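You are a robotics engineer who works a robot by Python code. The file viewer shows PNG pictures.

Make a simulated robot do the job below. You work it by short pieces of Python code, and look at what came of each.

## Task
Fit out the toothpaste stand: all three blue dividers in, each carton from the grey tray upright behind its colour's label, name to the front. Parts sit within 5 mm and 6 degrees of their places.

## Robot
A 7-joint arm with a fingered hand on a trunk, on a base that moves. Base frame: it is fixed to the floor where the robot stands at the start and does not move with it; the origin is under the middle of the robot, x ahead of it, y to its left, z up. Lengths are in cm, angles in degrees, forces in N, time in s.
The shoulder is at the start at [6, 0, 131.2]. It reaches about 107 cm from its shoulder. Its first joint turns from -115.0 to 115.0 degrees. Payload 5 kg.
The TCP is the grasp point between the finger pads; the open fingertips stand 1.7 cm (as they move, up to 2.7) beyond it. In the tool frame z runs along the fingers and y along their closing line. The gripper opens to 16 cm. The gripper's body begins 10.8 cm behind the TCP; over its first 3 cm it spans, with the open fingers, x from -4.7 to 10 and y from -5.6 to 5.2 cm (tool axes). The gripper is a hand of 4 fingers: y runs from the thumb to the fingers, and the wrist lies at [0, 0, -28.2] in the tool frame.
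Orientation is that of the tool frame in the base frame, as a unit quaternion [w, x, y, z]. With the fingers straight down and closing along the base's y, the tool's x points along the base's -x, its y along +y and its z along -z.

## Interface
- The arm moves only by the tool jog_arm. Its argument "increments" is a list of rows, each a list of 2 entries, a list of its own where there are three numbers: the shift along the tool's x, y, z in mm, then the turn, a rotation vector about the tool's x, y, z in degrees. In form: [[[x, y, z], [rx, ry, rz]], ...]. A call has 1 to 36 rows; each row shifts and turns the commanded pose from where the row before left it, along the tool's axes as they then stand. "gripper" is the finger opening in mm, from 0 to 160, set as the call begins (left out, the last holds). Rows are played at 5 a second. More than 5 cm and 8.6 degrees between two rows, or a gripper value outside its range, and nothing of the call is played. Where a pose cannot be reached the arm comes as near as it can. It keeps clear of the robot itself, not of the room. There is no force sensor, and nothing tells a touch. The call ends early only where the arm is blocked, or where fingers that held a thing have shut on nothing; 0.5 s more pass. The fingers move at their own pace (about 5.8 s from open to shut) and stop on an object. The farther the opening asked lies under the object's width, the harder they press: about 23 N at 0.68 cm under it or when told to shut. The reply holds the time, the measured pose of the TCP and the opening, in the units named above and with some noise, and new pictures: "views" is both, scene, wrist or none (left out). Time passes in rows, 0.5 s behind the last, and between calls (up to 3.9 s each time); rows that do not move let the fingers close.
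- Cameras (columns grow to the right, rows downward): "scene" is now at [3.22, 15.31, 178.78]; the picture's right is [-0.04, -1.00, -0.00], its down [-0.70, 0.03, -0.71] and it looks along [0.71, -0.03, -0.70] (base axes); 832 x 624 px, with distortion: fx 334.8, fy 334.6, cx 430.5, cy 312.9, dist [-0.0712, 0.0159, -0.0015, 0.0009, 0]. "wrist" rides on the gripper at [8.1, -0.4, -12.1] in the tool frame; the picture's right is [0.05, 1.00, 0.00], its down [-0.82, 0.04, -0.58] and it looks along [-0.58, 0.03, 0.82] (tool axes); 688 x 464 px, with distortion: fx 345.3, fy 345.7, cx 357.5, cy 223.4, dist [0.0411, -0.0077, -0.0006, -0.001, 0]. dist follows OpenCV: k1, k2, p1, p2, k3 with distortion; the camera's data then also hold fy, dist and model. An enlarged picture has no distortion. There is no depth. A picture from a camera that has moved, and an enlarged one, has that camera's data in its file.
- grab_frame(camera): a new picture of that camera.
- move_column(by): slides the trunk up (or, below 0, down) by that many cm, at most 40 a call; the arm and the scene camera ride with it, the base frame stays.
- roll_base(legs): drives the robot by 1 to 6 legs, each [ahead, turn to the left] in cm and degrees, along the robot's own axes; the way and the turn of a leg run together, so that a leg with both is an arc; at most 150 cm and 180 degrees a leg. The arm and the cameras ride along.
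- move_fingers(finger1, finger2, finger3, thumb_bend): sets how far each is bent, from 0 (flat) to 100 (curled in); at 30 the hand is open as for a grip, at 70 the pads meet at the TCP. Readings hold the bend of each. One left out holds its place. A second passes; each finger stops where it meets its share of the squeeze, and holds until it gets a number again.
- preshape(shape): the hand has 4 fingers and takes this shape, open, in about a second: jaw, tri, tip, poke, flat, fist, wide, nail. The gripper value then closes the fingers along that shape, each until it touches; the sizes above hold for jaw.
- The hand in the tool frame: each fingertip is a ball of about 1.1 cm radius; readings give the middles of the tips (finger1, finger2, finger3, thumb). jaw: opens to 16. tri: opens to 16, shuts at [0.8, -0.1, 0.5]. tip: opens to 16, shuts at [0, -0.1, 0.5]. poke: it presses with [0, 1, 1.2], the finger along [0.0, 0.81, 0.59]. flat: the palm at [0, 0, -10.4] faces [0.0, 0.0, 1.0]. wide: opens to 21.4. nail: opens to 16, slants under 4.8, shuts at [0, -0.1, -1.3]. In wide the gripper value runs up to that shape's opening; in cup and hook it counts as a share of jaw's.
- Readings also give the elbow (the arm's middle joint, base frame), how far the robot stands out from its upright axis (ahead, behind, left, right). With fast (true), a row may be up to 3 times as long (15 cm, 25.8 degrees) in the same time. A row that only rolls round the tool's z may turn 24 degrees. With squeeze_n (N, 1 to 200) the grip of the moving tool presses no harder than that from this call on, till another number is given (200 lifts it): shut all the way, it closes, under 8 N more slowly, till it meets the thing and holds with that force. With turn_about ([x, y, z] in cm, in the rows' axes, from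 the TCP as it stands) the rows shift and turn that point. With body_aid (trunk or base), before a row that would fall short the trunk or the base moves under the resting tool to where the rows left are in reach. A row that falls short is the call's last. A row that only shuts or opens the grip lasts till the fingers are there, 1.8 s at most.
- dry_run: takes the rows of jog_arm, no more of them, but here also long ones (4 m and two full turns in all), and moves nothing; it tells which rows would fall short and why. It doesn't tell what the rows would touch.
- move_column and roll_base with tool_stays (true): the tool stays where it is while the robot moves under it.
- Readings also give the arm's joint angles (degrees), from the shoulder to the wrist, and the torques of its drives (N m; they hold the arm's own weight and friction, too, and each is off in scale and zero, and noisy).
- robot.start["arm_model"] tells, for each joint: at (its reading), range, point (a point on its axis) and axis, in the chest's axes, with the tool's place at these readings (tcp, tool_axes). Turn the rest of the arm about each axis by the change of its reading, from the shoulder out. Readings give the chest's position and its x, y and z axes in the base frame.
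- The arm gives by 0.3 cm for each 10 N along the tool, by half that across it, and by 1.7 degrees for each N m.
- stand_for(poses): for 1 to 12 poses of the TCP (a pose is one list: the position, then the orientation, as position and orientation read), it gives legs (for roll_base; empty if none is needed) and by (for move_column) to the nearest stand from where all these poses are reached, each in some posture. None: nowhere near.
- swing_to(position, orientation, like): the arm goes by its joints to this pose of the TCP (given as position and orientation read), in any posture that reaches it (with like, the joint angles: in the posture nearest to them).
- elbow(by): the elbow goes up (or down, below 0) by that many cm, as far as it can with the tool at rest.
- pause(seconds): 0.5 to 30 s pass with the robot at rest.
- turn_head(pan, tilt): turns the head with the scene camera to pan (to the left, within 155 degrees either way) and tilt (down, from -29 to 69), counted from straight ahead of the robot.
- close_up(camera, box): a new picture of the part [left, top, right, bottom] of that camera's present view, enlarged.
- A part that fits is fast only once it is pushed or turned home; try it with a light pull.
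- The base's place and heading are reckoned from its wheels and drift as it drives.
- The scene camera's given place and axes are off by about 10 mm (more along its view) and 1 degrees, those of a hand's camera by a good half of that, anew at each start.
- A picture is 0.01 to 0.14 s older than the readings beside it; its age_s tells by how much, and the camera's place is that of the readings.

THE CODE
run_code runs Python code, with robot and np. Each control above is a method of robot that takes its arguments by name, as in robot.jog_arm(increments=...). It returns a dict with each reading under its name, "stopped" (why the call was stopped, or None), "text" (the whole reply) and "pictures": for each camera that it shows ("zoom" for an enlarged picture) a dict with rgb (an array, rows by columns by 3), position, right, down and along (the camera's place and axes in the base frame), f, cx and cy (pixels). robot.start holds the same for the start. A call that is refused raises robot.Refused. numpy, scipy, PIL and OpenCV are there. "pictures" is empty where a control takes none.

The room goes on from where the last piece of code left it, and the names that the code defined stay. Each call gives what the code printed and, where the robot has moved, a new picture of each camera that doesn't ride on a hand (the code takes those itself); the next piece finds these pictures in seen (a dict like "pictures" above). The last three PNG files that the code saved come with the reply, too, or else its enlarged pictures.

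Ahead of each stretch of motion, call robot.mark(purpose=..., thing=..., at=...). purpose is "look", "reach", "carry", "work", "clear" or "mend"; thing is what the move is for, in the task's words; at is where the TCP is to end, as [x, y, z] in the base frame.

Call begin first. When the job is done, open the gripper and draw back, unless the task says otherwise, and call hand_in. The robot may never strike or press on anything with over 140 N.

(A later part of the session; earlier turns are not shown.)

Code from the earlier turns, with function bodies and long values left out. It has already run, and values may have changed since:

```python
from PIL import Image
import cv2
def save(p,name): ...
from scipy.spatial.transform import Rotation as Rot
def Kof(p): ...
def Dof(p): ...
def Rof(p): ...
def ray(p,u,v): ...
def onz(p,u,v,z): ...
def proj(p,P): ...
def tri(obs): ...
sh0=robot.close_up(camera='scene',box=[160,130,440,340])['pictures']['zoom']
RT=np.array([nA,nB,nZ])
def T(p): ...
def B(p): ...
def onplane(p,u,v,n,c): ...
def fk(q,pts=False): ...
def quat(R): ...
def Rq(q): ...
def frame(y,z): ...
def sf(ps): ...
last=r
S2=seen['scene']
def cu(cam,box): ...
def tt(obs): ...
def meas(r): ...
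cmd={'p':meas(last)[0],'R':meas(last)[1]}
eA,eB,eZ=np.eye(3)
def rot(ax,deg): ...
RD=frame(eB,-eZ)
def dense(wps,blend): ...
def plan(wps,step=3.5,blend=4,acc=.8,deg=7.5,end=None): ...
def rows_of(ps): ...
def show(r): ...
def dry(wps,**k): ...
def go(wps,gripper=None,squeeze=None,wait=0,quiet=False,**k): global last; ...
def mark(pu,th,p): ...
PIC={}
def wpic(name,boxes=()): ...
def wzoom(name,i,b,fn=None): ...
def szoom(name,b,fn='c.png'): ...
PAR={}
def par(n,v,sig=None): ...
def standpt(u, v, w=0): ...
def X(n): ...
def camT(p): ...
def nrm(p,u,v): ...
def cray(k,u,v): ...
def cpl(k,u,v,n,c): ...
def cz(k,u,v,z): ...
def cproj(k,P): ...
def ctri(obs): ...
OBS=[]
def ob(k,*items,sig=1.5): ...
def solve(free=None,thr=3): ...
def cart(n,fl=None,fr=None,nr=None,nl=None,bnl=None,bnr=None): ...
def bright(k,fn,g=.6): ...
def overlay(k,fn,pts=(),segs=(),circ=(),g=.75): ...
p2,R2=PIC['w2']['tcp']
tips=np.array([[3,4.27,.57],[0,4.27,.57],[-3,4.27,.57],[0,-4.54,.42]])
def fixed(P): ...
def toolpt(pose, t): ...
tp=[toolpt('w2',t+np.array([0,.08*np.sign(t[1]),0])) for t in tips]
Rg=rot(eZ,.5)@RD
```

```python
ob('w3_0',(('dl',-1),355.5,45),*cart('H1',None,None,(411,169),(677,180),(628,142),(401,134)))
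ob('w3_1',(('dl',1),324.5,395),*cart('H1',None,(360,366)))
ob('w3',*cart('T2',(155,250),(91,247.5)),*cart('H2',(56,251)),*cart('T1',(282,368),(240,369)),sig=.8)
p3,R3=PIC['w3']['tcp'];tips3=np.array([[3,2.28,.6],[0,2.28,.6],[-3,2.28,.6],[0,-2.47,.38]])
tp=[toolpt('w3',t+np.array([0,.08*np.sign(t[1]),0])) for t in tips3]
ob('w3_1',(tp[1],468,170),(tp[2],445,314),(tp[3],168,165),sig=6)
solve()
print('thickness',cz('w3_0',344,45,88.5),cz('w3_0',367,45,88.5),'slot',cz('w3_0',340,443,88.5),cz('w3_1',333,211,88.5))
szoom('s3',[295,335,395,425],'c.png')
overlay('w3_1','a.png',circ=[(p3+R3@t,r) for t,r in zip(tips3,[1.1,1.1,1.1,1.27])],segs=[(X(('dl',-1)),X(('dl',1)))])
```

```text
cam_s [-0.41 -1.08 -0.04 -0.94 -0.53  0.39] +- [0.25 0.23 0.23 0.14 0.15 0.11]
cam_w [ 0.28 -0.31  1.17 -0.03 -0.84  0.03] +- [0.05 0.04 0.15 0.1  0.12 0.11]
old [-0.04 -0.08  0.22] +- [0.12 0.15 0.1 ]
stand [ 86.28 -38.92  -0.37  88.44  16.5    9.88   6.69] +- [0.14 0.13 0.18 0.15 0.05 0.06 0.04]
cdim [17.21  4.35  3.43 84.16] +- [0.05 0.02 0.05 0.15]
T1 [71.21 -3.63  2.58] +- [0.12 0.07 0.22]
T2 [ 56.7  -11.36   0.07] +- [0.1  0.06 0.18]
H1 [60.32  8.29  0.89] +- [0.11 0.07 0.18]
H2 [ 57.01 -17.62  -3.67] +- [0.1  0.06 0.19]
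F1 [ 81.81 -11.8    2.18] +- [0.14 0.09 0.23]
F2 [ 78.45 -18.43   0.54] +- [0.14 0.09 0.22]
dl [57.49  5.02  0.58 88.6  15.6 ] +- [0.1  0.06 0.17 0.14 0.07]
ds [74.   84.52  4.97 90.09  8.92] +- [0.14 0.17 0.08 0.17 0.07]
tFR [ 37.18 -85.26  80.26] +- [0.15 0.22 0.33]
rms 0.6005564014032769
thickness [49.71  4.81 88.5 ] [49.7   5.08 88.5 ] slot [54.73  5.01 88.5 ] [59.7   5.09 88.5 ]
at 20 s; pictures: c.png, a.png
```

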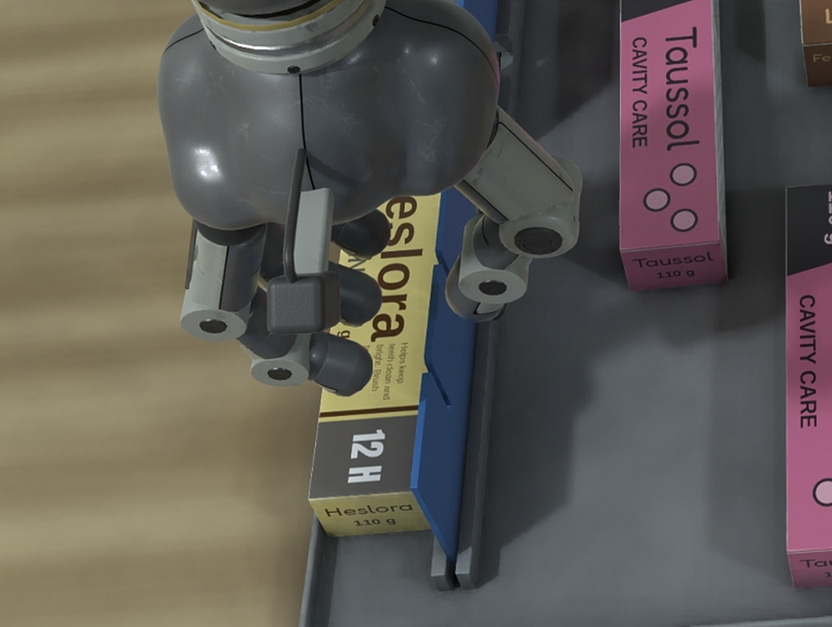

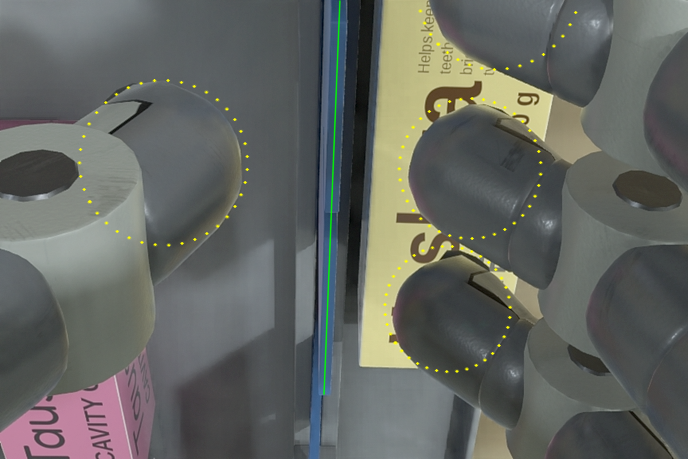

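```python
cmd['p']=cmd['p']+np.array([.22,-.09,-.04]);cmd['R']=rot(eZ,-.36)@cmd['R']
Rg=rot(eZ,.58)@rot(eA,4.5)@RD;print(Rg[:,2])
go([([56.0,5.0,87.8],Rg)],gripper=18,step=1.5,acc=.5)
go([],gripper=0,wait=2)
wpic('w4',[[250,0,470,150],[230,150,490,330]]);
```

```text
[-0.    0.08 -1.  ]
t 21.6 stop None p [55.95  4.96 87.86] dp [-0.05 -0.04  0.06] dR [ 0.15 -0.21  0.07] gap 1.71
  bend [66.0, 66.0, 66.0, 66.0] tips [[2.95, 1.86, 0.65], [-0.1, 1.85, 0.59], [-3.05, 1.97, 0.59], [-0.01, -2.15, 0.44]]
  q [-25.4, 51.2, 21.6, 95.7, -33.7, 40.1, -46.5] tau [0.06, -29.17, 3.42, -9.8, 0.02, -0.16, -0.34] elbow [ 39.89 -19.46 144.51] chest z 123.25
t 23.1 stop None p [55.94  4.99 87.83] dp [-0.06 -0.01  0.03] dR [ 0.15 -0.21  0.07] gap 0.1
  bend [71.0, 71.0, 71.0, 70.0] tips [[2.97, 0.89, 0.63], [-0.03, 0.87, 0.59], [-2.89, 0.9, 0.65], [0.05, -1.11, 0.25]]
  q [-25.4, 51.2, 21.6, 95.7, -33.7, 40.1, -46.5] tau [-0.18, -28.39, 2.44, -10.01, -0.08, -0.09, -0.27] elbow [ 39.89 -19.46 144.51] chest z 123.25
at 23 s; pictures: scene, a.png, b.png, c.png
```

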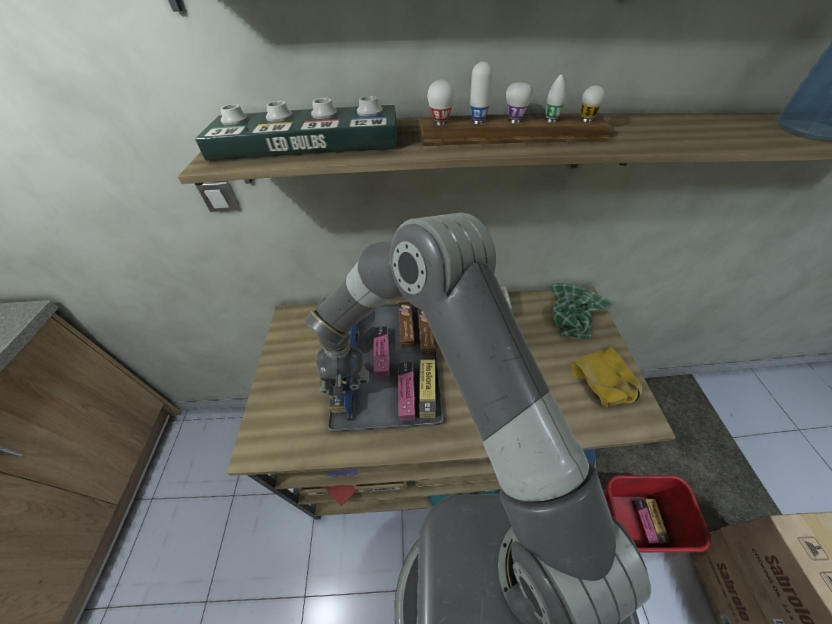

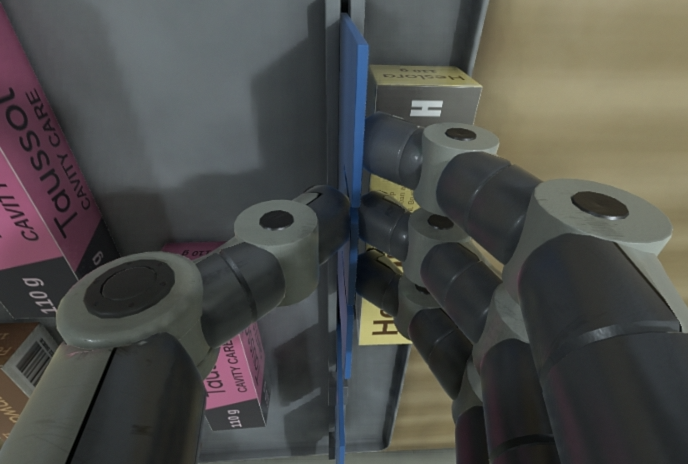

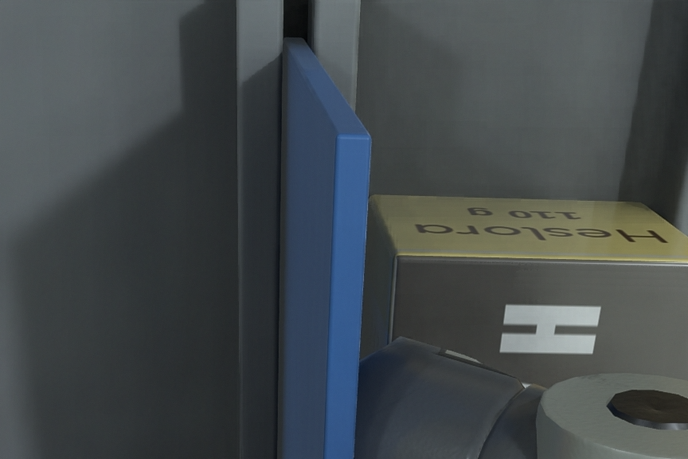

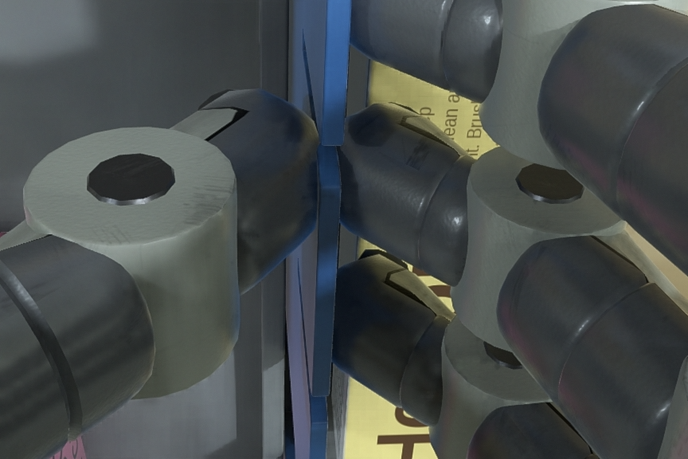

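```python
for k,p,pose in [('S2',S2,'s'),('sh0',sh0,'old_s')]: p['cam']='s';p['pose']=pose;PIC[k]=p
print('shelf front-left top',ctri([('S2',178,176),('sh0',167,410)]),'under',ctri([('S2',182,184),('sh0',178,428)]))
zr=PAR['stand'][3]
print('grooves',[cz('A_st',u,v,zr) for u,v in [(180,219),(638,197),(354,303),(510,295),(316,116),(463,109)]])
print('grooves old',[cz('Zs',u,v,zr) for u,v in [(235,289),(522,186),(380,315),(476,280),(289,195),(382,163)]])
print('w2',cz('w2_3',240,320,zr))
print('div top now',cz('w4_0',354,137,88.6),cz('w4',349,379,88.6),'lower',cpl('w4_0',294,39,eA,49.7))
Rp=rot(eZ,-90.37)@rot(eA,4.5)@RD
wp=[([56,5,94],Rg),([76,-22,98.3],rot(eZ,-62)@rot(eA,4.5)@RD),([86.3,-37.4,97.6],Rp)]
dry(wp+[([86.3,-37.4,88.6],Rp)])
```

```text
shelf front-left top (array([ 72.59,  28.88, 142.31]), [0.04, 0.04]) under (array([ 72.55,  28.9 , 140.76]), [0.04, 0.04])
grooves [array([ 86.35, -31.33,  88.44]), array([ 86.21, -46.47,  88.44]), array([ 82.25, -36.42,  88.44]), array([ 82.22, -41.46,  88.44]), array([ 90.75, -36.5 ,  88.44]), array([ 90.71, -41.49,  88.44])]
grooves old [array([ 86.37, -31.27,  88.44]), array([ 86.25, -46.52,  88.44]), array([ 82.  , -36.33,  88.44]), array([ 81.94, -41.34,  88.44]), array([ 90.64, -36.44,  88.44]), array([ 90.57, -41.44,  88.44])]
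w2 [ 86.31 -31.34  88.44]
div top now [49.68  4.73 88.6 ] [65.47  4.95 88.6 ] lower [49.7   4.55 79.68]
22 rows; every row is in reach
fingertips at the last pose, as now bent (base frame): [[93.8, 4.8, 88.1], [95.0, 2.0, 88.1], [96.3, -0.7, 88.1], [93.2, 1.2, 88.2]]
at 23 s; pictures: scene
```

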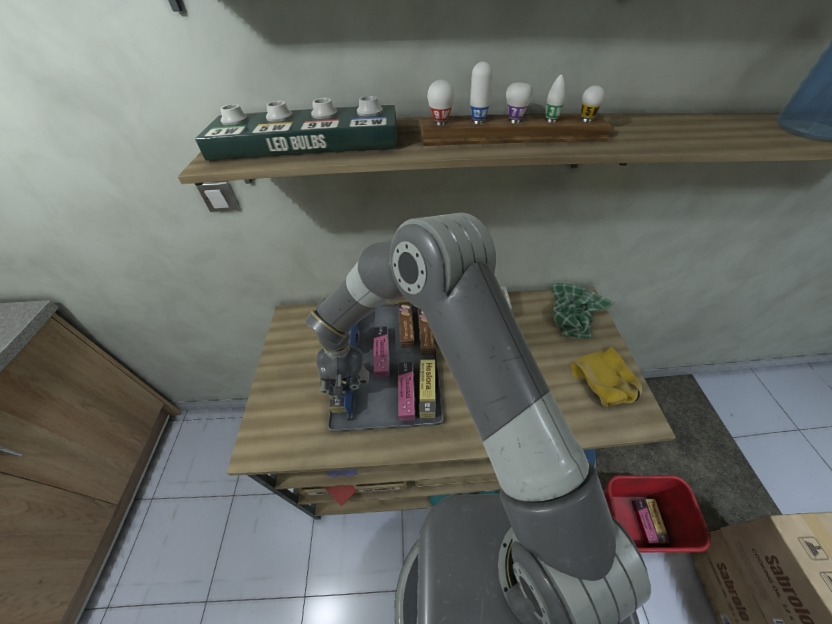

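```python
mark('carry','long blue divider',[86.3,-37.4,88.8])
go(wp,step=3,blend=[3,10],acc=.6)
wpic('w5',[[250,0,470,150],[230,250,490,430]]);
```

```text
t 28.4 stop None p [ 86.53 -37.4   97.59] dp [ 0.23 -0.   -0.01] dR [ 0.09 -0.08  0.35] gap 0.12
  bend [71.0, 71.0, 71.0, 70.0] tips [[2.97, 0.89, 0.63], [-0.03, 0.87, 0.59], [-2.89, 0.9, 0.65], [0.05, -1.11, 0.25]]
  q [0.2, 63.2, 0.8, 49.4, -21.1, 74.1, -24.2] tau [0.46, -36.15, -1.64, -13.85, -0.08, -0.26, -0.06] elbow [ 46.48 -35.4  137.12] chest z 123.25
at 28 s; pictures: scene, a.png, b.png, c.png
```

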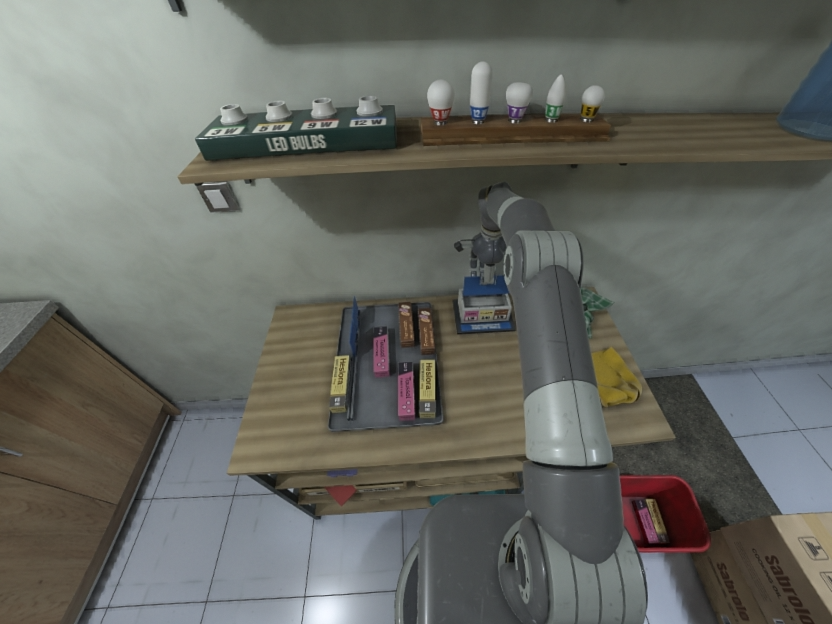

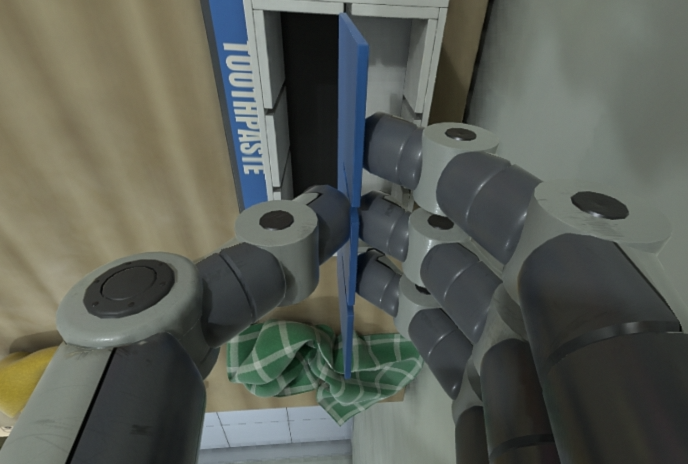

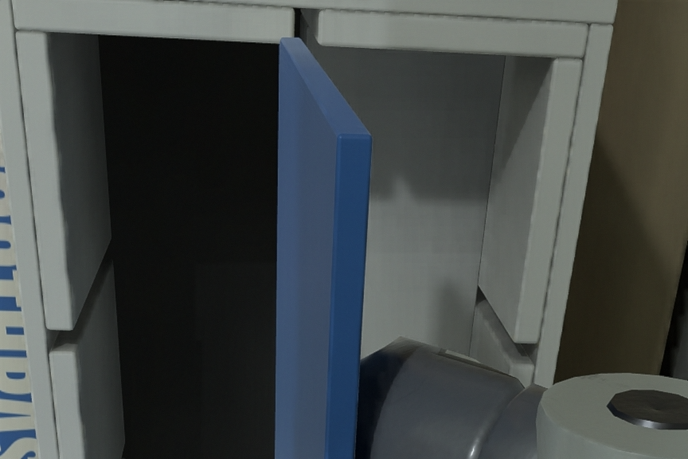

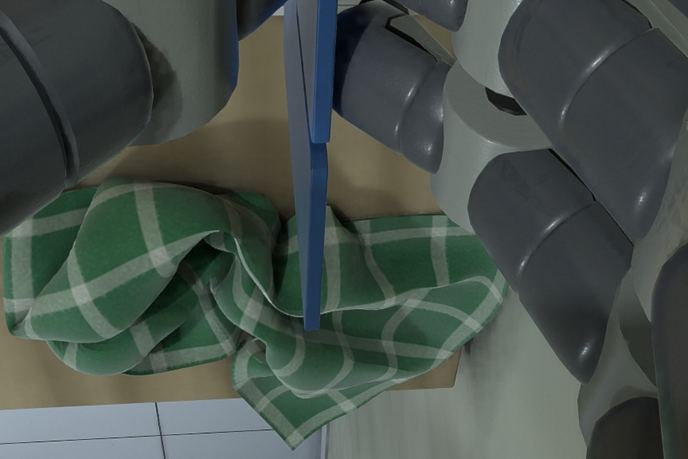

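```python
szoom('s5',[452,268,522,322],'a.png');wzoom('w5',2,[230,80,440,230],'b.png');szoom('s5b',[435,215,545,300],'c.png');
```

```text
at 28 s; pictures: a.png, b.png, c.png
```

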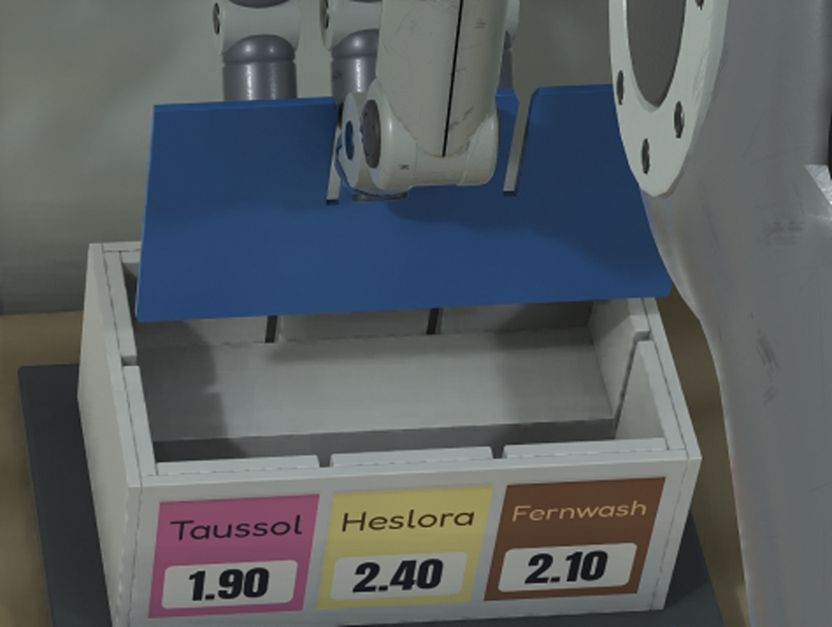

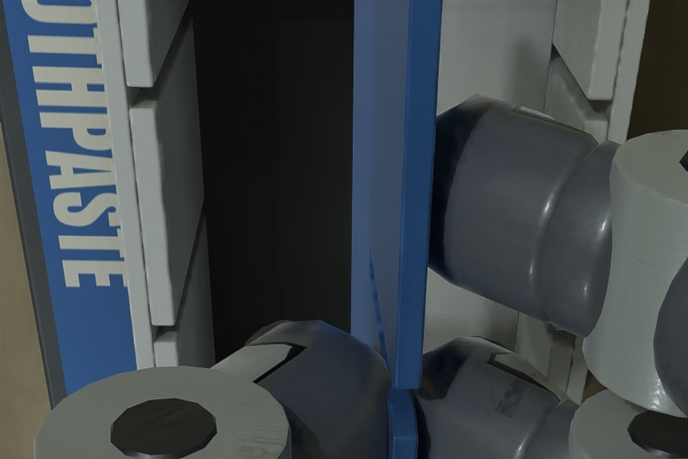

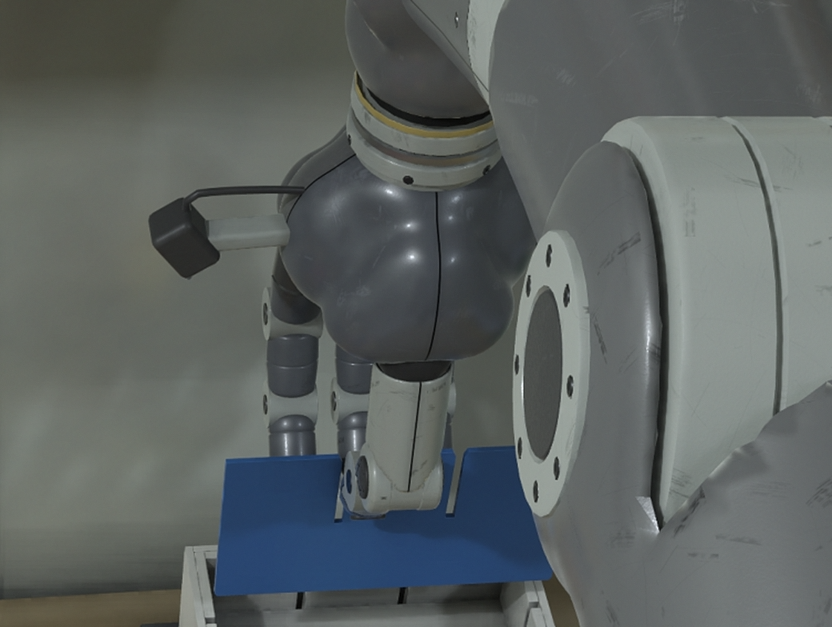

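```python
par('sin',[14.8,8.1,2.52])
class Pt:
    def __init__(s,name,f): s.name=name;s.f=f
    def __call__(s): return s.f()
    def __repr__(s): return s.name
def mk(u,v,g=0): return Pt(f'in{u},{v},{g}',lambda:standpt(u*PAR['sin'][1]/2,v*PAR['sin'][0]/2+g*PAR['sin'][2]))
iFL,iFR,iBL,iBR,gL,gR,gFL,gFR,gBL,gBR=mk(-1,1),mk(-1,-1),mk(1,1),mk(1,-1),mk(0,1),mk(0,-1),mk(-1,0,1),mk(-1,0,-1),mk(1,0,1),mk(1,0,-1)
ob('w5_0',(gL,306,44),(iFL,48,32),(iBL,553,58),(gFL,74,337),(gBL,516,348))
ob('w5_2',(gFL,155,93),(gBL,587,106),(gFR,175,329),(gBR,549,333))
ob('s5',(iFL,157,464),(iFR,664,437),(iBL,121,264),(gFL,324,455),(gFR,497,446),(gR,637,337),(gL,137,361),(('st',-1,1,0),128,488),(('st',-1,-1,0),701,459),(('st',1,1,0),89,243),sig=2.5)
ob('A_st',(iFL,202,311),(iFR,660,289),(iBL,173,132),(iBR,606,111),(gBL,315,125),(gBR,463,118),(gFL,354,304),(gFR,509,296),(gR,632,198),(gL,187,219),sig=2)
ob('w4_0',*cart('H1',None,None,(397,255),None,(641,203),(370,195)))
ob('w4',*cart('T2',(82,316)),*cart('T1',(265,428),(211,432)),*cart('H1',None,None,None,(482.5,86)),sig=1)
par('hd',[86.3,-38.9,98.4,0,0,0]);par('hdH',[7.85],[.3])
def hp(v,w,u=0,dv=0,dw=0,n='hd'): return Pt(f'{n}{v},{w}',lambda:PAR[n][:3]+Rot.from_rotvec(np.radians(PAR[n][3:])).apply([u,v*(PAR['dl'][4]/2-dv),-w*PAR['hdH'][0]+dw]))
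ob('w5_0',(hp(1,0),354,136),(hp(1,1,dw=.2),290,38));ob('w5_1',(hp(-1,0),312,330))
ob('s5',(hp(1,0),154,107),(hp(1,1,-.15,dv=.12),139,321),(hp(-1,1,-.15,dv=.12),668,295),sig=2.5)
solve()
print([hp(v,w)() for v in(1,-1) for w in (0,1)]);print(gL(),gR())
```

```text
cam_s [-0.31 -0.99  0.42 -0.92 -0.63  0.29] +- [0.21 0.2  0.14 0.11 0.12 0.08]
cam_w [ 0.23 -0.3   1.34 -0.02 -0.66 -0.1 ] +- [0.05 0.04 0.11 0.08 0.1  0.09]
old [-0.07 -0.1   0.22] +- [0.11 0.15 0.1 ]
stand [ 86.4  -38.79  -0.28  88.26  16.44   9.87   6.66] +- [0.06 0.07 0.12 0.12 0.04 0.05 0.04]
cdim [17.12  4.32  3.46 84.13] +- [0.04 0.02 0.04 0.12]
T1 [71.19 -3.62  2.73] +- [0.09 0.05 0.2 ]
T2 [ 56.75 -11.37   0.18] +- [0.06 0.04 0.15]
H1 [60.31  8.22  1.03] +- [0.09 0.06 0.14]
H2 [ 57.08 -17.6   -3.49] +- [0.06 0.05 0.17]
F1 [ 81.76 -11.74   2.34] +- [0.1  0.06 0.21]
F2 [ 78.43 -18.34   0.7 ] +- [0.09 0.06 0.21]
dl [57.53  4.97  0.73 88.52 15.57] +- [0.08 0.06 0.15 0.12 0.06]
ds [73.97 84.45  4.97 90.01  8.89] +- [0.12 0.14 0.07 0.14 0.07]
tFR [ 37.37 -85.28  80.06] +- [0.11 0.22 0.31]
sin [14.62  8.13  2.51] +- [0.04 0.03 0.01]
hd [ 86.39 -39.08  98.36   0.57   2.01   0.2 ] +- [0.06 0.08 0.11 0.17 0.22 0.17]
hdH [7.97] +- [0.09]
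rms 0.9171454389403352
 off w4 ('T2', 1, 1, 0) (82, 316) [13.07  0.84]
[array([ 86.37, -31.3 ,  98.44]), array([ 86.09, -31.22,  90.48]), array([ 86.42, -46.86,  98.28]), array([ 86.14, -46.79,  90.32])]
[ 86.43 -31.48  88.26] [ 86.36 -46.1   88.26]
at 28 s; pictures: none, as the robot has not moved
```

```python
OBS[:]=[o for o in OBS if not(o[0]=='w4' and o[4]==(82,316))]
solve()
def correct(n,ref_now,ref_goal,yaw):
    Q=rot(eZ,yaw)@Rot.from_rotvec(np.radians(PAR[n][3:])).as_matrix().T
    p,R=meas(last);pn=np.array(ref_goal)+Q@(p-ref_now)
    return cmd['p']+pn-p,Q@cmd['R']
g=correct('hd',hp(0,1)(),standpt(0,0,.4),PAR['stand'][2]);print(g[0])
go([g],step=.8,acc=.4)
wpic('w6',[[300,0,400,66]]);szoom('s6',[452,268,522,322]);
```

```text
cam_s [-0.31 -0.97  0.4  -0.91 -0.63  0.29] +- [0.21 0.2  0.14 0.11 0.12 0.08]
cam_w [ 0.24 -0.3   1.34 -0.01 -0.68 -0.08] +- [0.05 0.04 0.11 0.08 0.1  0.09]
old [-0.07 -0.09  0.21] +- [0.11 0.15 0.1 ]
stand [ 86.41 -38.8   -0.3   88.25  16.44   9.87   6.67] +- [0.06 0.07 0.12 0.12 0.04 0.05 0.04]
cdim [17.14  4.33  3.46 84.1 ] +- [0.04 0.02 0.04 0.12]
T1 [71.21 -3.63  2.65] +- [0.09 0.05 0.19]
T2 [ 56.77 -11.35   0.23] +- [0.06 0.04 0.15]
H1 [60.33  8.23  1.03] +- [0.09 0.06 0.14]
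H2 [ 57.09 -17.6   -3.51] +- [0.06 0.05 0.17]
F1 [ 81.8  -11.74   2.32] +- [0.1  0.06 0.21]
F2 [ 78.46 -18.34   0.69] +- [0.09 0.06 0.21]
dl [57.54  4.98  0.73 88.5  15.57] +- [0.08 0.06 0.15 0.12 0.06]
ds [73.99 84.48  4.98 89.99  8.9 ] +- [0.12 0.14 0.06 0.15 0.07]
tFR [ 37.37 -85.28  80.05] +- [0.11 0.22 0.31]
sin [14.62  8.14  2.51] +- [0.04 0.03 0.01]
hd [ 86.4  -39.09  98.36   0.57   2.01   0.18] +- [0.06 0.08 0.11 0.17 0.22 0.17]
hdH [7.97] +- [0.09]
rms 0.6304407708484301
[ 86.35 -37.12  95.85]
t 29.6 stop None p [ 86.5  -37.02  95.72] dp [ 0.15  0.1  -0.13] dR [0.1  0.07 0.49] gap 0.12
  bend [71.0, 71.0, 71.0, 70.0] tips [[2.97, 0.89, 0.63], [-0.03, 0.87, 0.59], [-2.89, 0.9, 0.65], [0.05, -1.11, 0.25]]
  q [-0.2, 62.6, 1.0, 53.4, -19.7, 67.4, -20.7] tau [0.42, -36.48, -1.91, -13.78, -0.09, -0.32, -0.15] elbow [ 46.2  -34.81 137.67] chest z 123.25
at 30 s; pictures: scene, a.png, b.png, c.png
```

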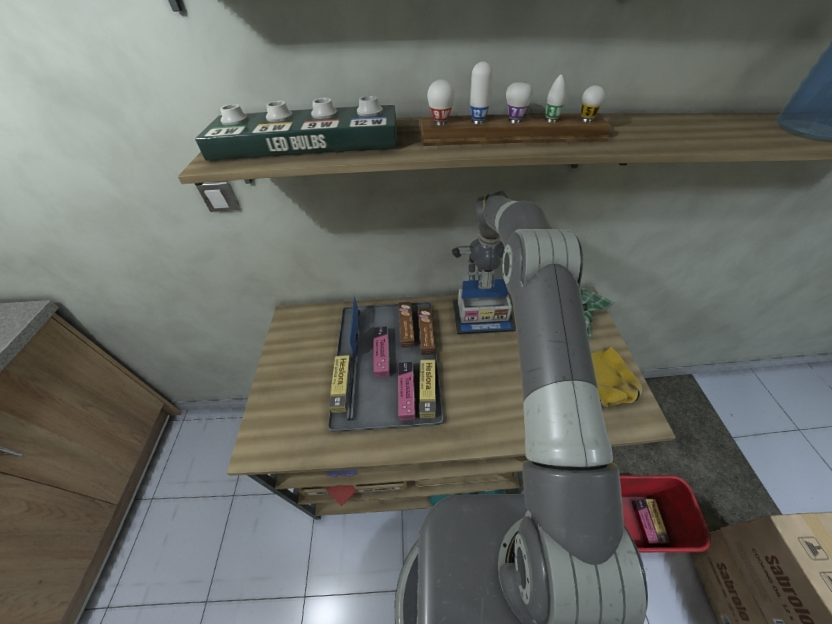

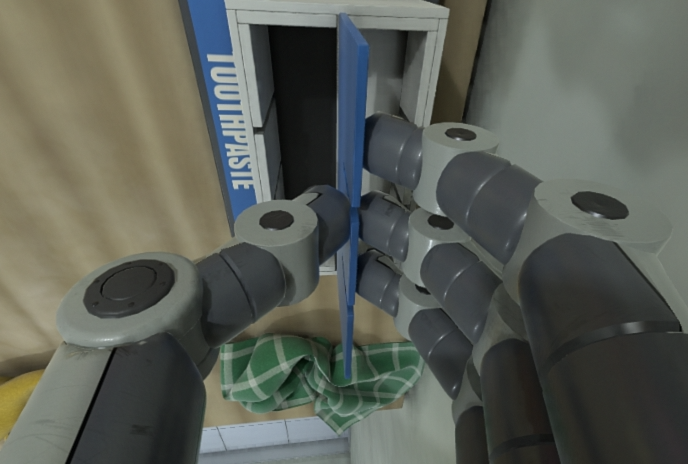

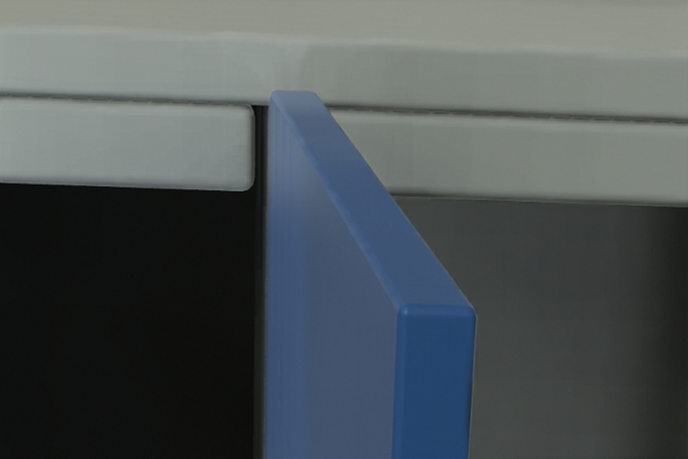

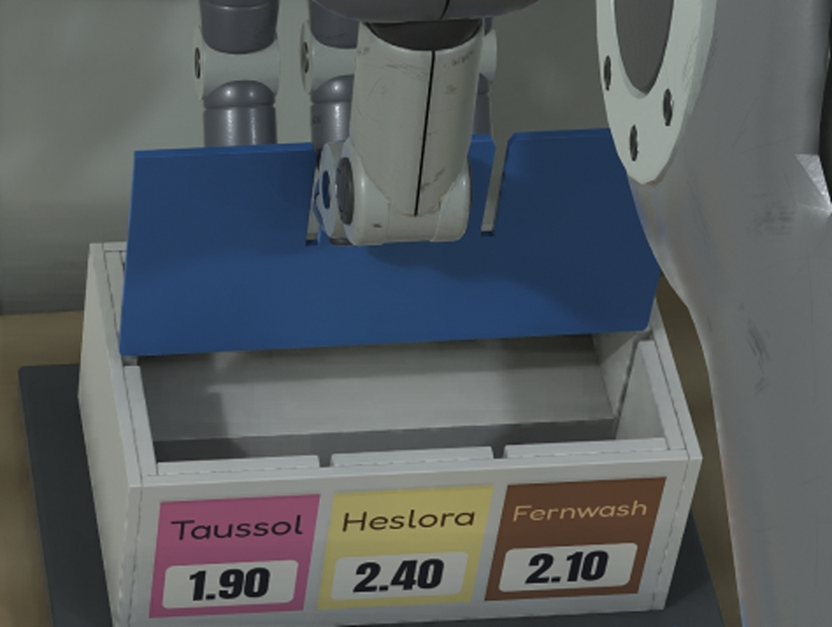

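```python
c=cmd['p'].copy();R=cmd['R']
go([(c+[0,-.18,-.08],R),(c+[0,-.18,-1.3],R)],step=.4,acc=.15,blend=.1)
wpic('w7',[[300,0,400,66]]);szoom('s7',[452,268,522,322]);
```

```text
t 31.3 stop None p [ 86.54 -37.14  94.61] dp [0.2  0.15 0.06] dR [0.1  0.07 0.49] gap 0.12
  bend [71.0, 71.0, 71.0, 70.0] tips [[2.97, 0.89, 0.63], [-0.03, 0.87, 0.59], [-2.89, 0.9, 0.65], [0.05, -1.11, 0.25]]
  q [0.0, 63.5, 1.0, 53.5, -19.3, 66.2, -20.4] tau [-0.35, -36.88, -1.85, -13.86, -0.06, -0.1, -0.17] elbow [ 46.32 -34.79 136.77] chest z 123.25
at 31 s; pictures: scene, a.png, b.png, c.png
```

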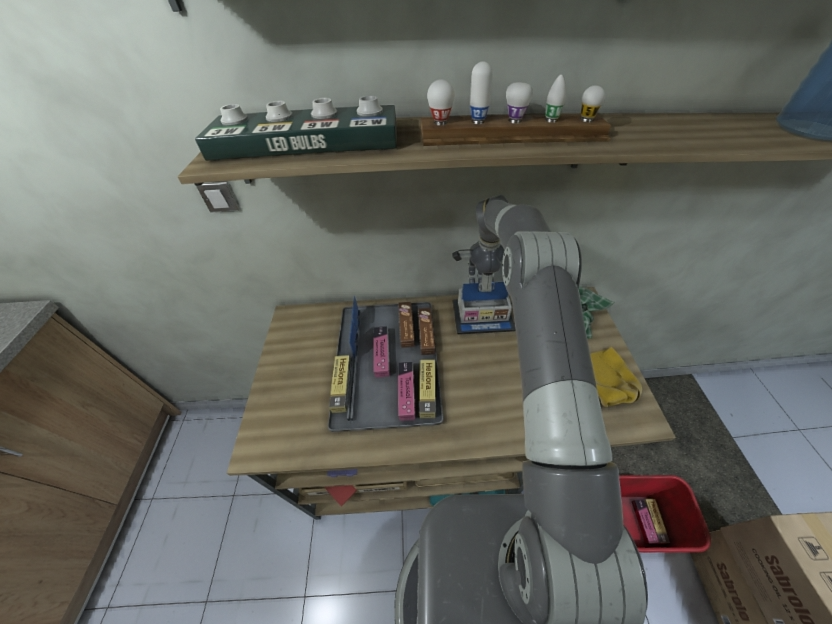

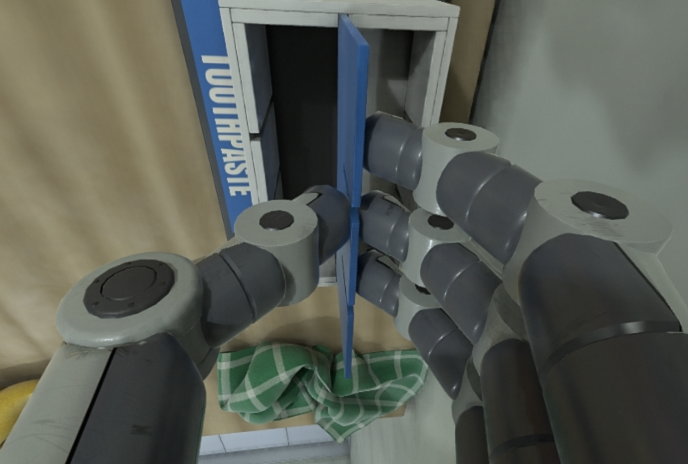

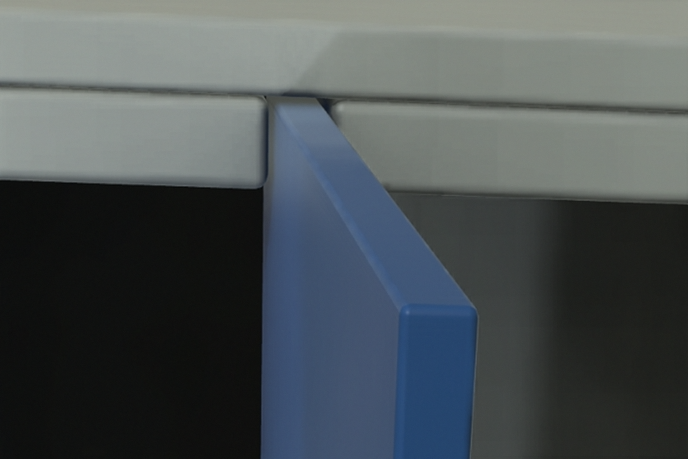

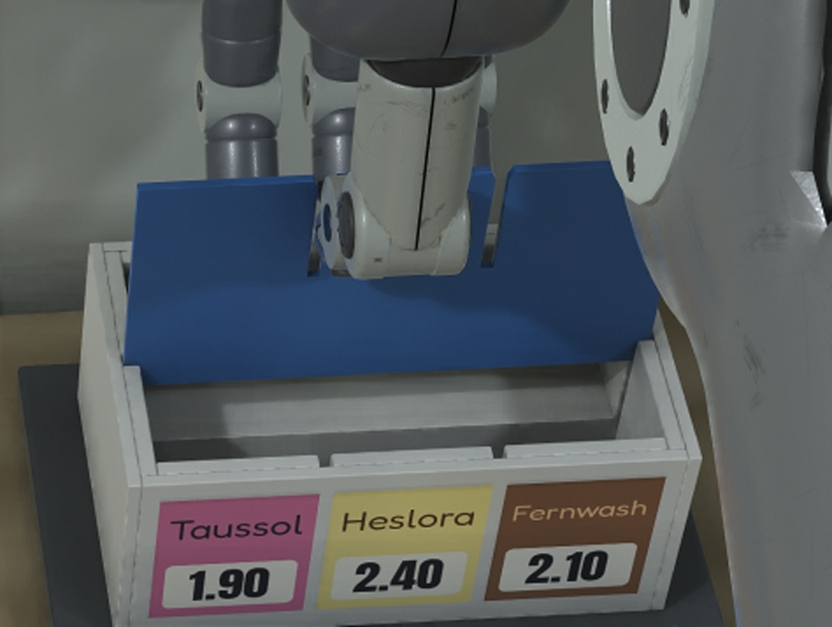

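```python
c=cmd['p'].copy();R=cmd['R']
go([(c+[0.03,-.04,-1],R),(c+[0.04,-.05,-5.85],R)],step=.8,acc=.25,end=.15)
wpic('w8',[[300,0,400,66]]);szoom('s8',[452,274,522,328]);
```

```text
t 33.8 stop None p [ 86.58 -37.23  88.65] dp [ 0.19  0.12 -0.05] dR [0.1  0.07 0.49] gap 0.1
  bend [71.0, 71.0, 71.0, 70.0] tips [[2.97, 0.89, 0.63], [-0.03, 0.87, 0.59], [-3.0, 0.95, 0.52], [0.05, -1.11, 0.25]]
  q [0.1, 68.8, 1.3, 52.1, -18.2, 61.5, -18.8] tau [0.01, -35.89, -0.68, -13.92, 0.08, -0.52, -0.22] elbow [ 47.73 -35.07 133.72] chest z 123.25
at 34 s; pictures: scene, a.png, b.png, c.png
```

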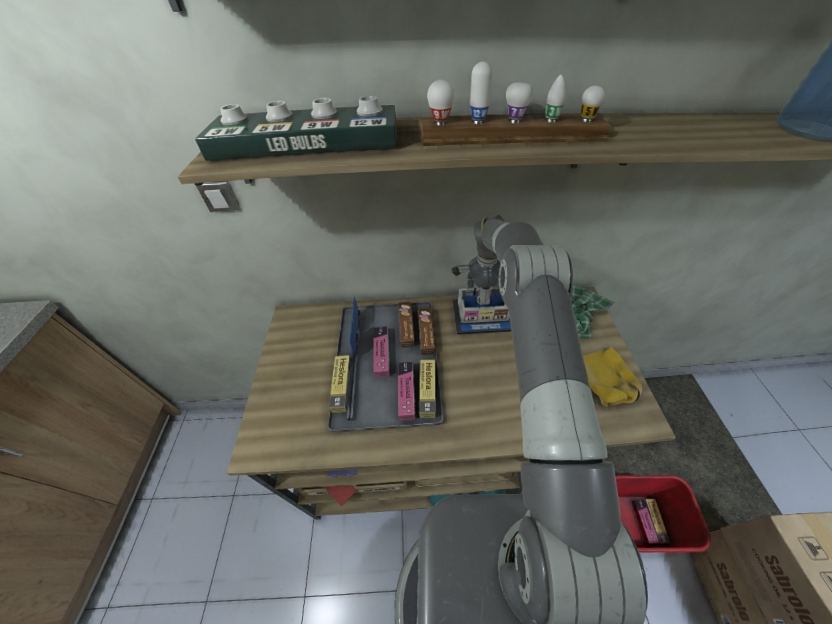

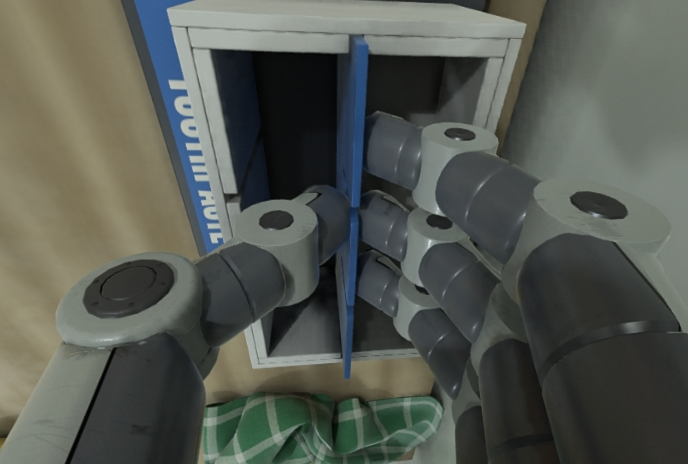

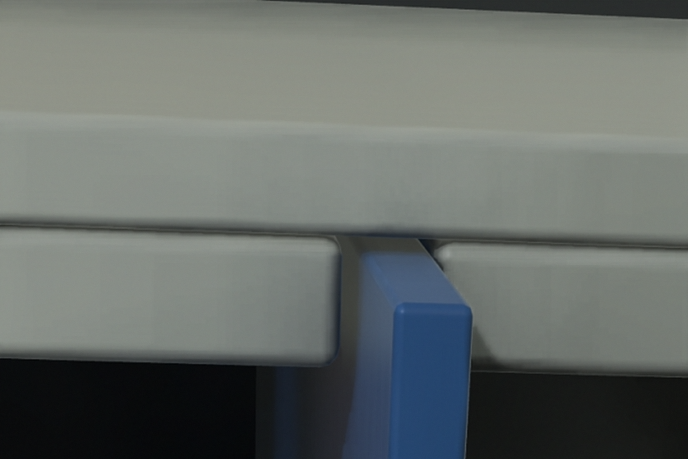

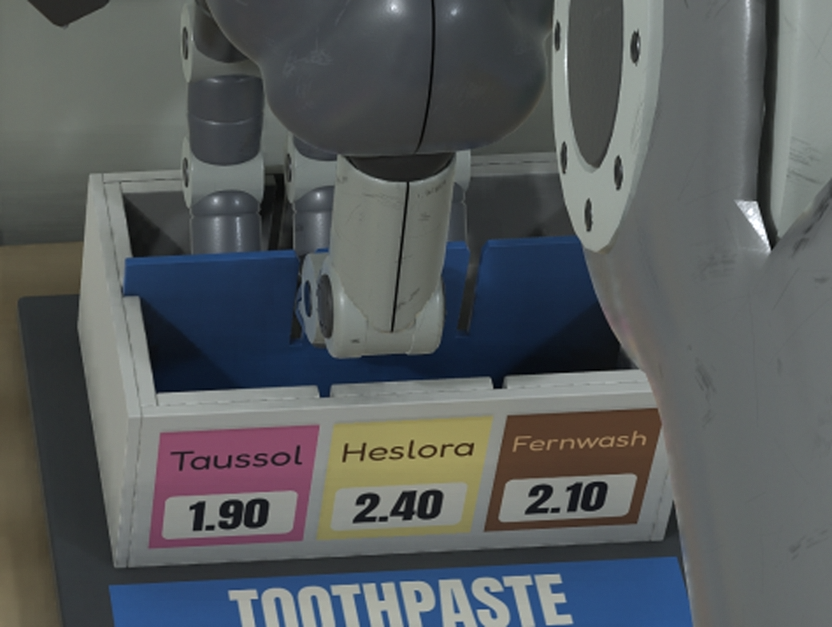

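```python
mark('work','long blue divider',cmd['p']+[0,0,-.3])
go([(cmd['p']+[0,0,-.35],cmd['R'])],step=.2,acc=.2)
wpic('w9',[[300,0,400,66]]);szoom('s9',[452,274,522,328]);
```

```text
t 34.2 stop None p [ 86.58 -37.23  88.61] dp [0.19 0.12 0.26] dR [ 0.16 -0.03  0.49] gap 0.1
  bend [71.0, 71.0, 71.0, 70.0] tips [[2.97, 0.89, 0.63], [-0.03, 0.87, 0.59], [-3.0, 0.95, 0.52], [0.05, -1.11, 0.25]]
  q [0.1, 68.8, 1.3, 52.1, -18.1, 61.3, -18.8] tau [-0.26, -31.96, -1.08, -12.46, 0.03, -0.56, -0.15] elbow [ 47.46 -34.93 133.69] chest z 123.2
at 34 s; pictures: scene, a.png, b.png, c.png
```

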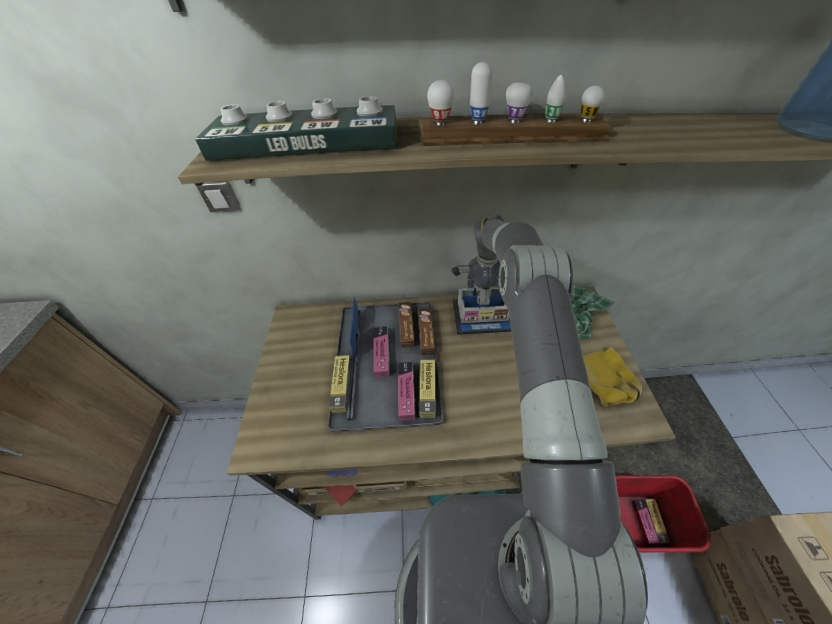

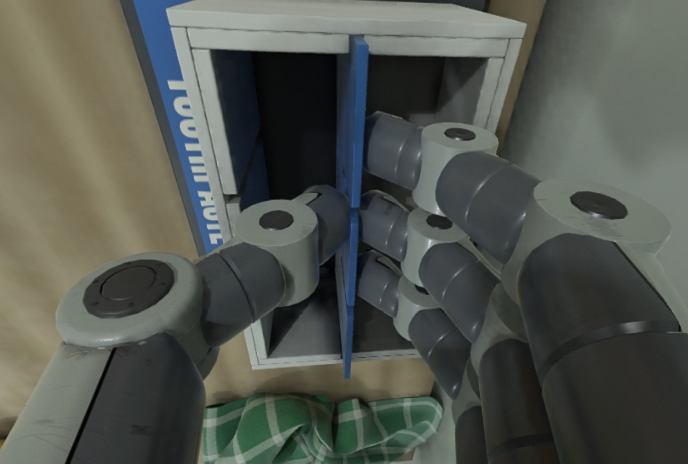

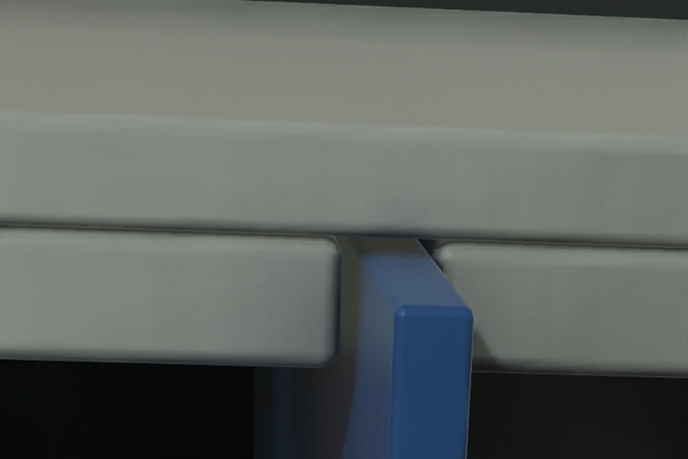

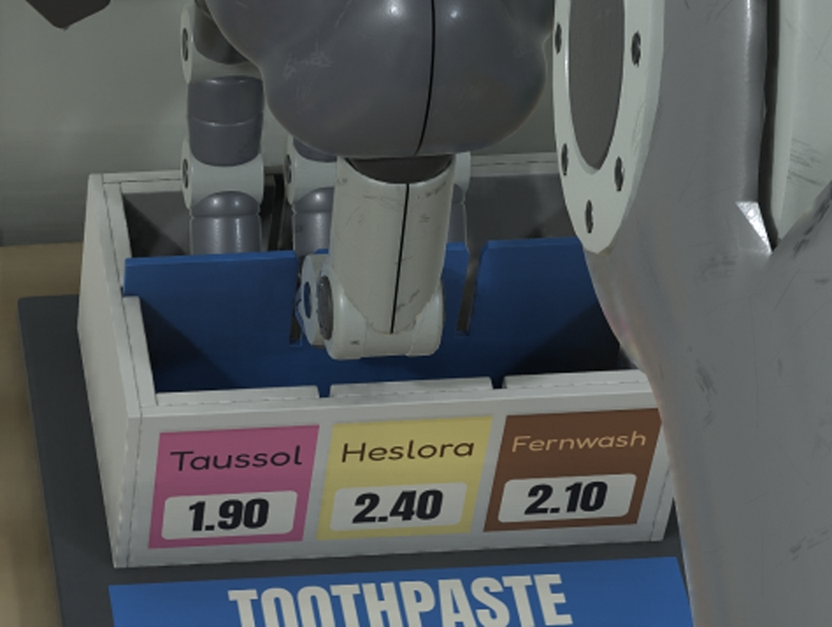

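```python
c=cmd['p'].copy();R=cmd['R']
mark('clear','long blue divider',c+[0,0,4])
go([(c+[0,0,.3],R)],gripper=14,wait=3,quiet=True)
def Rs(yaw,tilt=8,side=6.3): return rot(eZ,yaw)@rot(eB,-tilt)@rot(eA,side)@RD
print(Rs(.73)[:,2],last['finger_gap'])
mark('reach','first short blue divider',[72.35,4.95,89.4])
go([(c+[0,0,5.5],R),([74,-3,94.5],Rs(-8)),([72.35,4.95,92.8],Rs(.73))],step=3.5,blend=[2.5,5],acc=.7)
wpic('w10',[[250,20,470,170],[230,150,490,330]]);
```

```text
[ 0.14  0.11 -0.98] 1.46
t 39.7 stop None p [72.4   5.14 92.92] dp [0.05 0.19 0.12] dR [0.19 0.19 0.2 ] gap 1.5
  bend [67.0, 67.0, 67.0, 66.0] tips [[2.96, 1.66, 0.59], [-0.03, 1.62, 0.67], [-2.99, 1.71, 0.62], [-0.07, -1.93, 0.45]]
  q [-22.6, 57.7, 20.2, 71.8, -35.1, 51.2, -62.0] tau [-0.42, -33.87, 3.01, -12.96, 0.0, -0.25, -0.27] elbow [ 42.53 -20.05 140.68] chest z 123.2
at 40 s; pictures: scene, a.png, b.png, c.png
```

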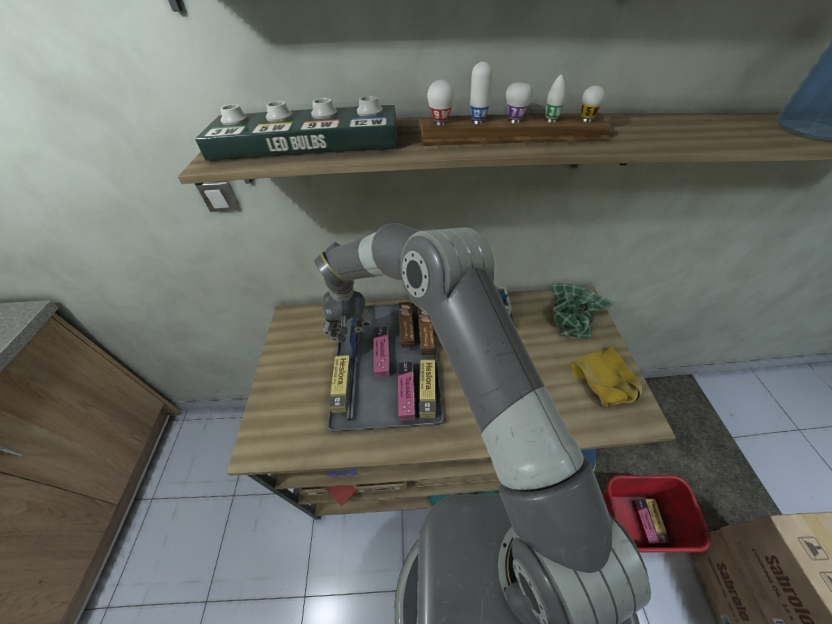

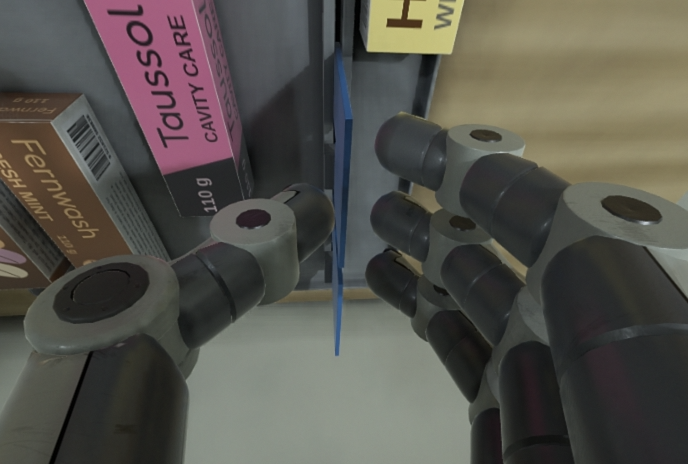

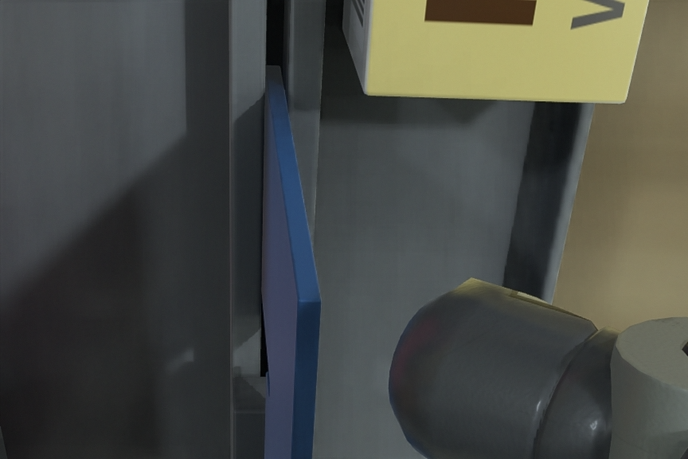

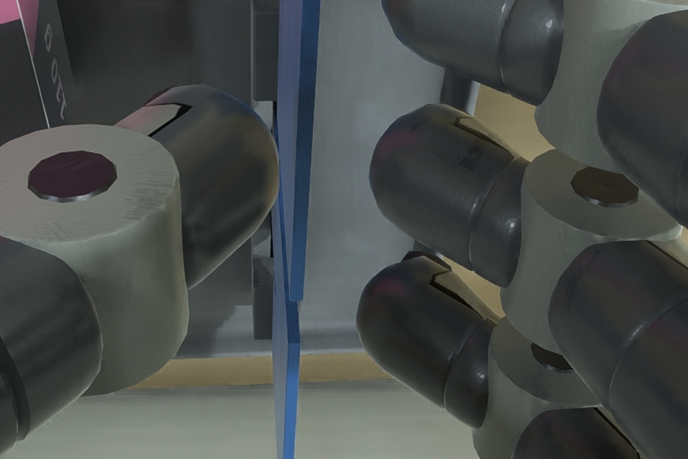

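```python
print('s1',ctri([('w10_0',309,302),('A_d1',339,407),('z1',433,461)]),ctri([('w10_1',296,300),('A_d1',356,232),('z1',350,259)]))
print([cz(*o,90) for o in [('w10_0',309,302),('w10_1',296,300),('w10_1',293,344),('w10',337,355)]])
print('low',cpl('w10_0',273,67,eA,69.54))
print('H1',cz('w10_0',365,96,84.1),cz('w10_0',626,103,84.1),X(('H1',1,-1,0)),X(('H1',1,1,0)))
szoom('s10',[310,290,400,370]);
```

```text
s1 (array([69.96,  4.9 , 89.41]), [0.12, 0.08, 0.09]) (array([78.2 ,  4.9 , 90.29]), [0.1, 0.06, 0.07])
[array([69.69,  4.73, 90.  ]), array([78.63,  4.84, 90.  ]), array([80.22,  4.84, 90.  ]), array([89.03,  4.98, 90.  ])]
low [69.54  4.73 81.09]
H1 [69.04  6.04 84.1 ] [68.94 10.41 84.1 ] [68.94  6.22 84.1 ] [68.86 10.55 84.1 ]
at 40 s; pictures: c.png
```

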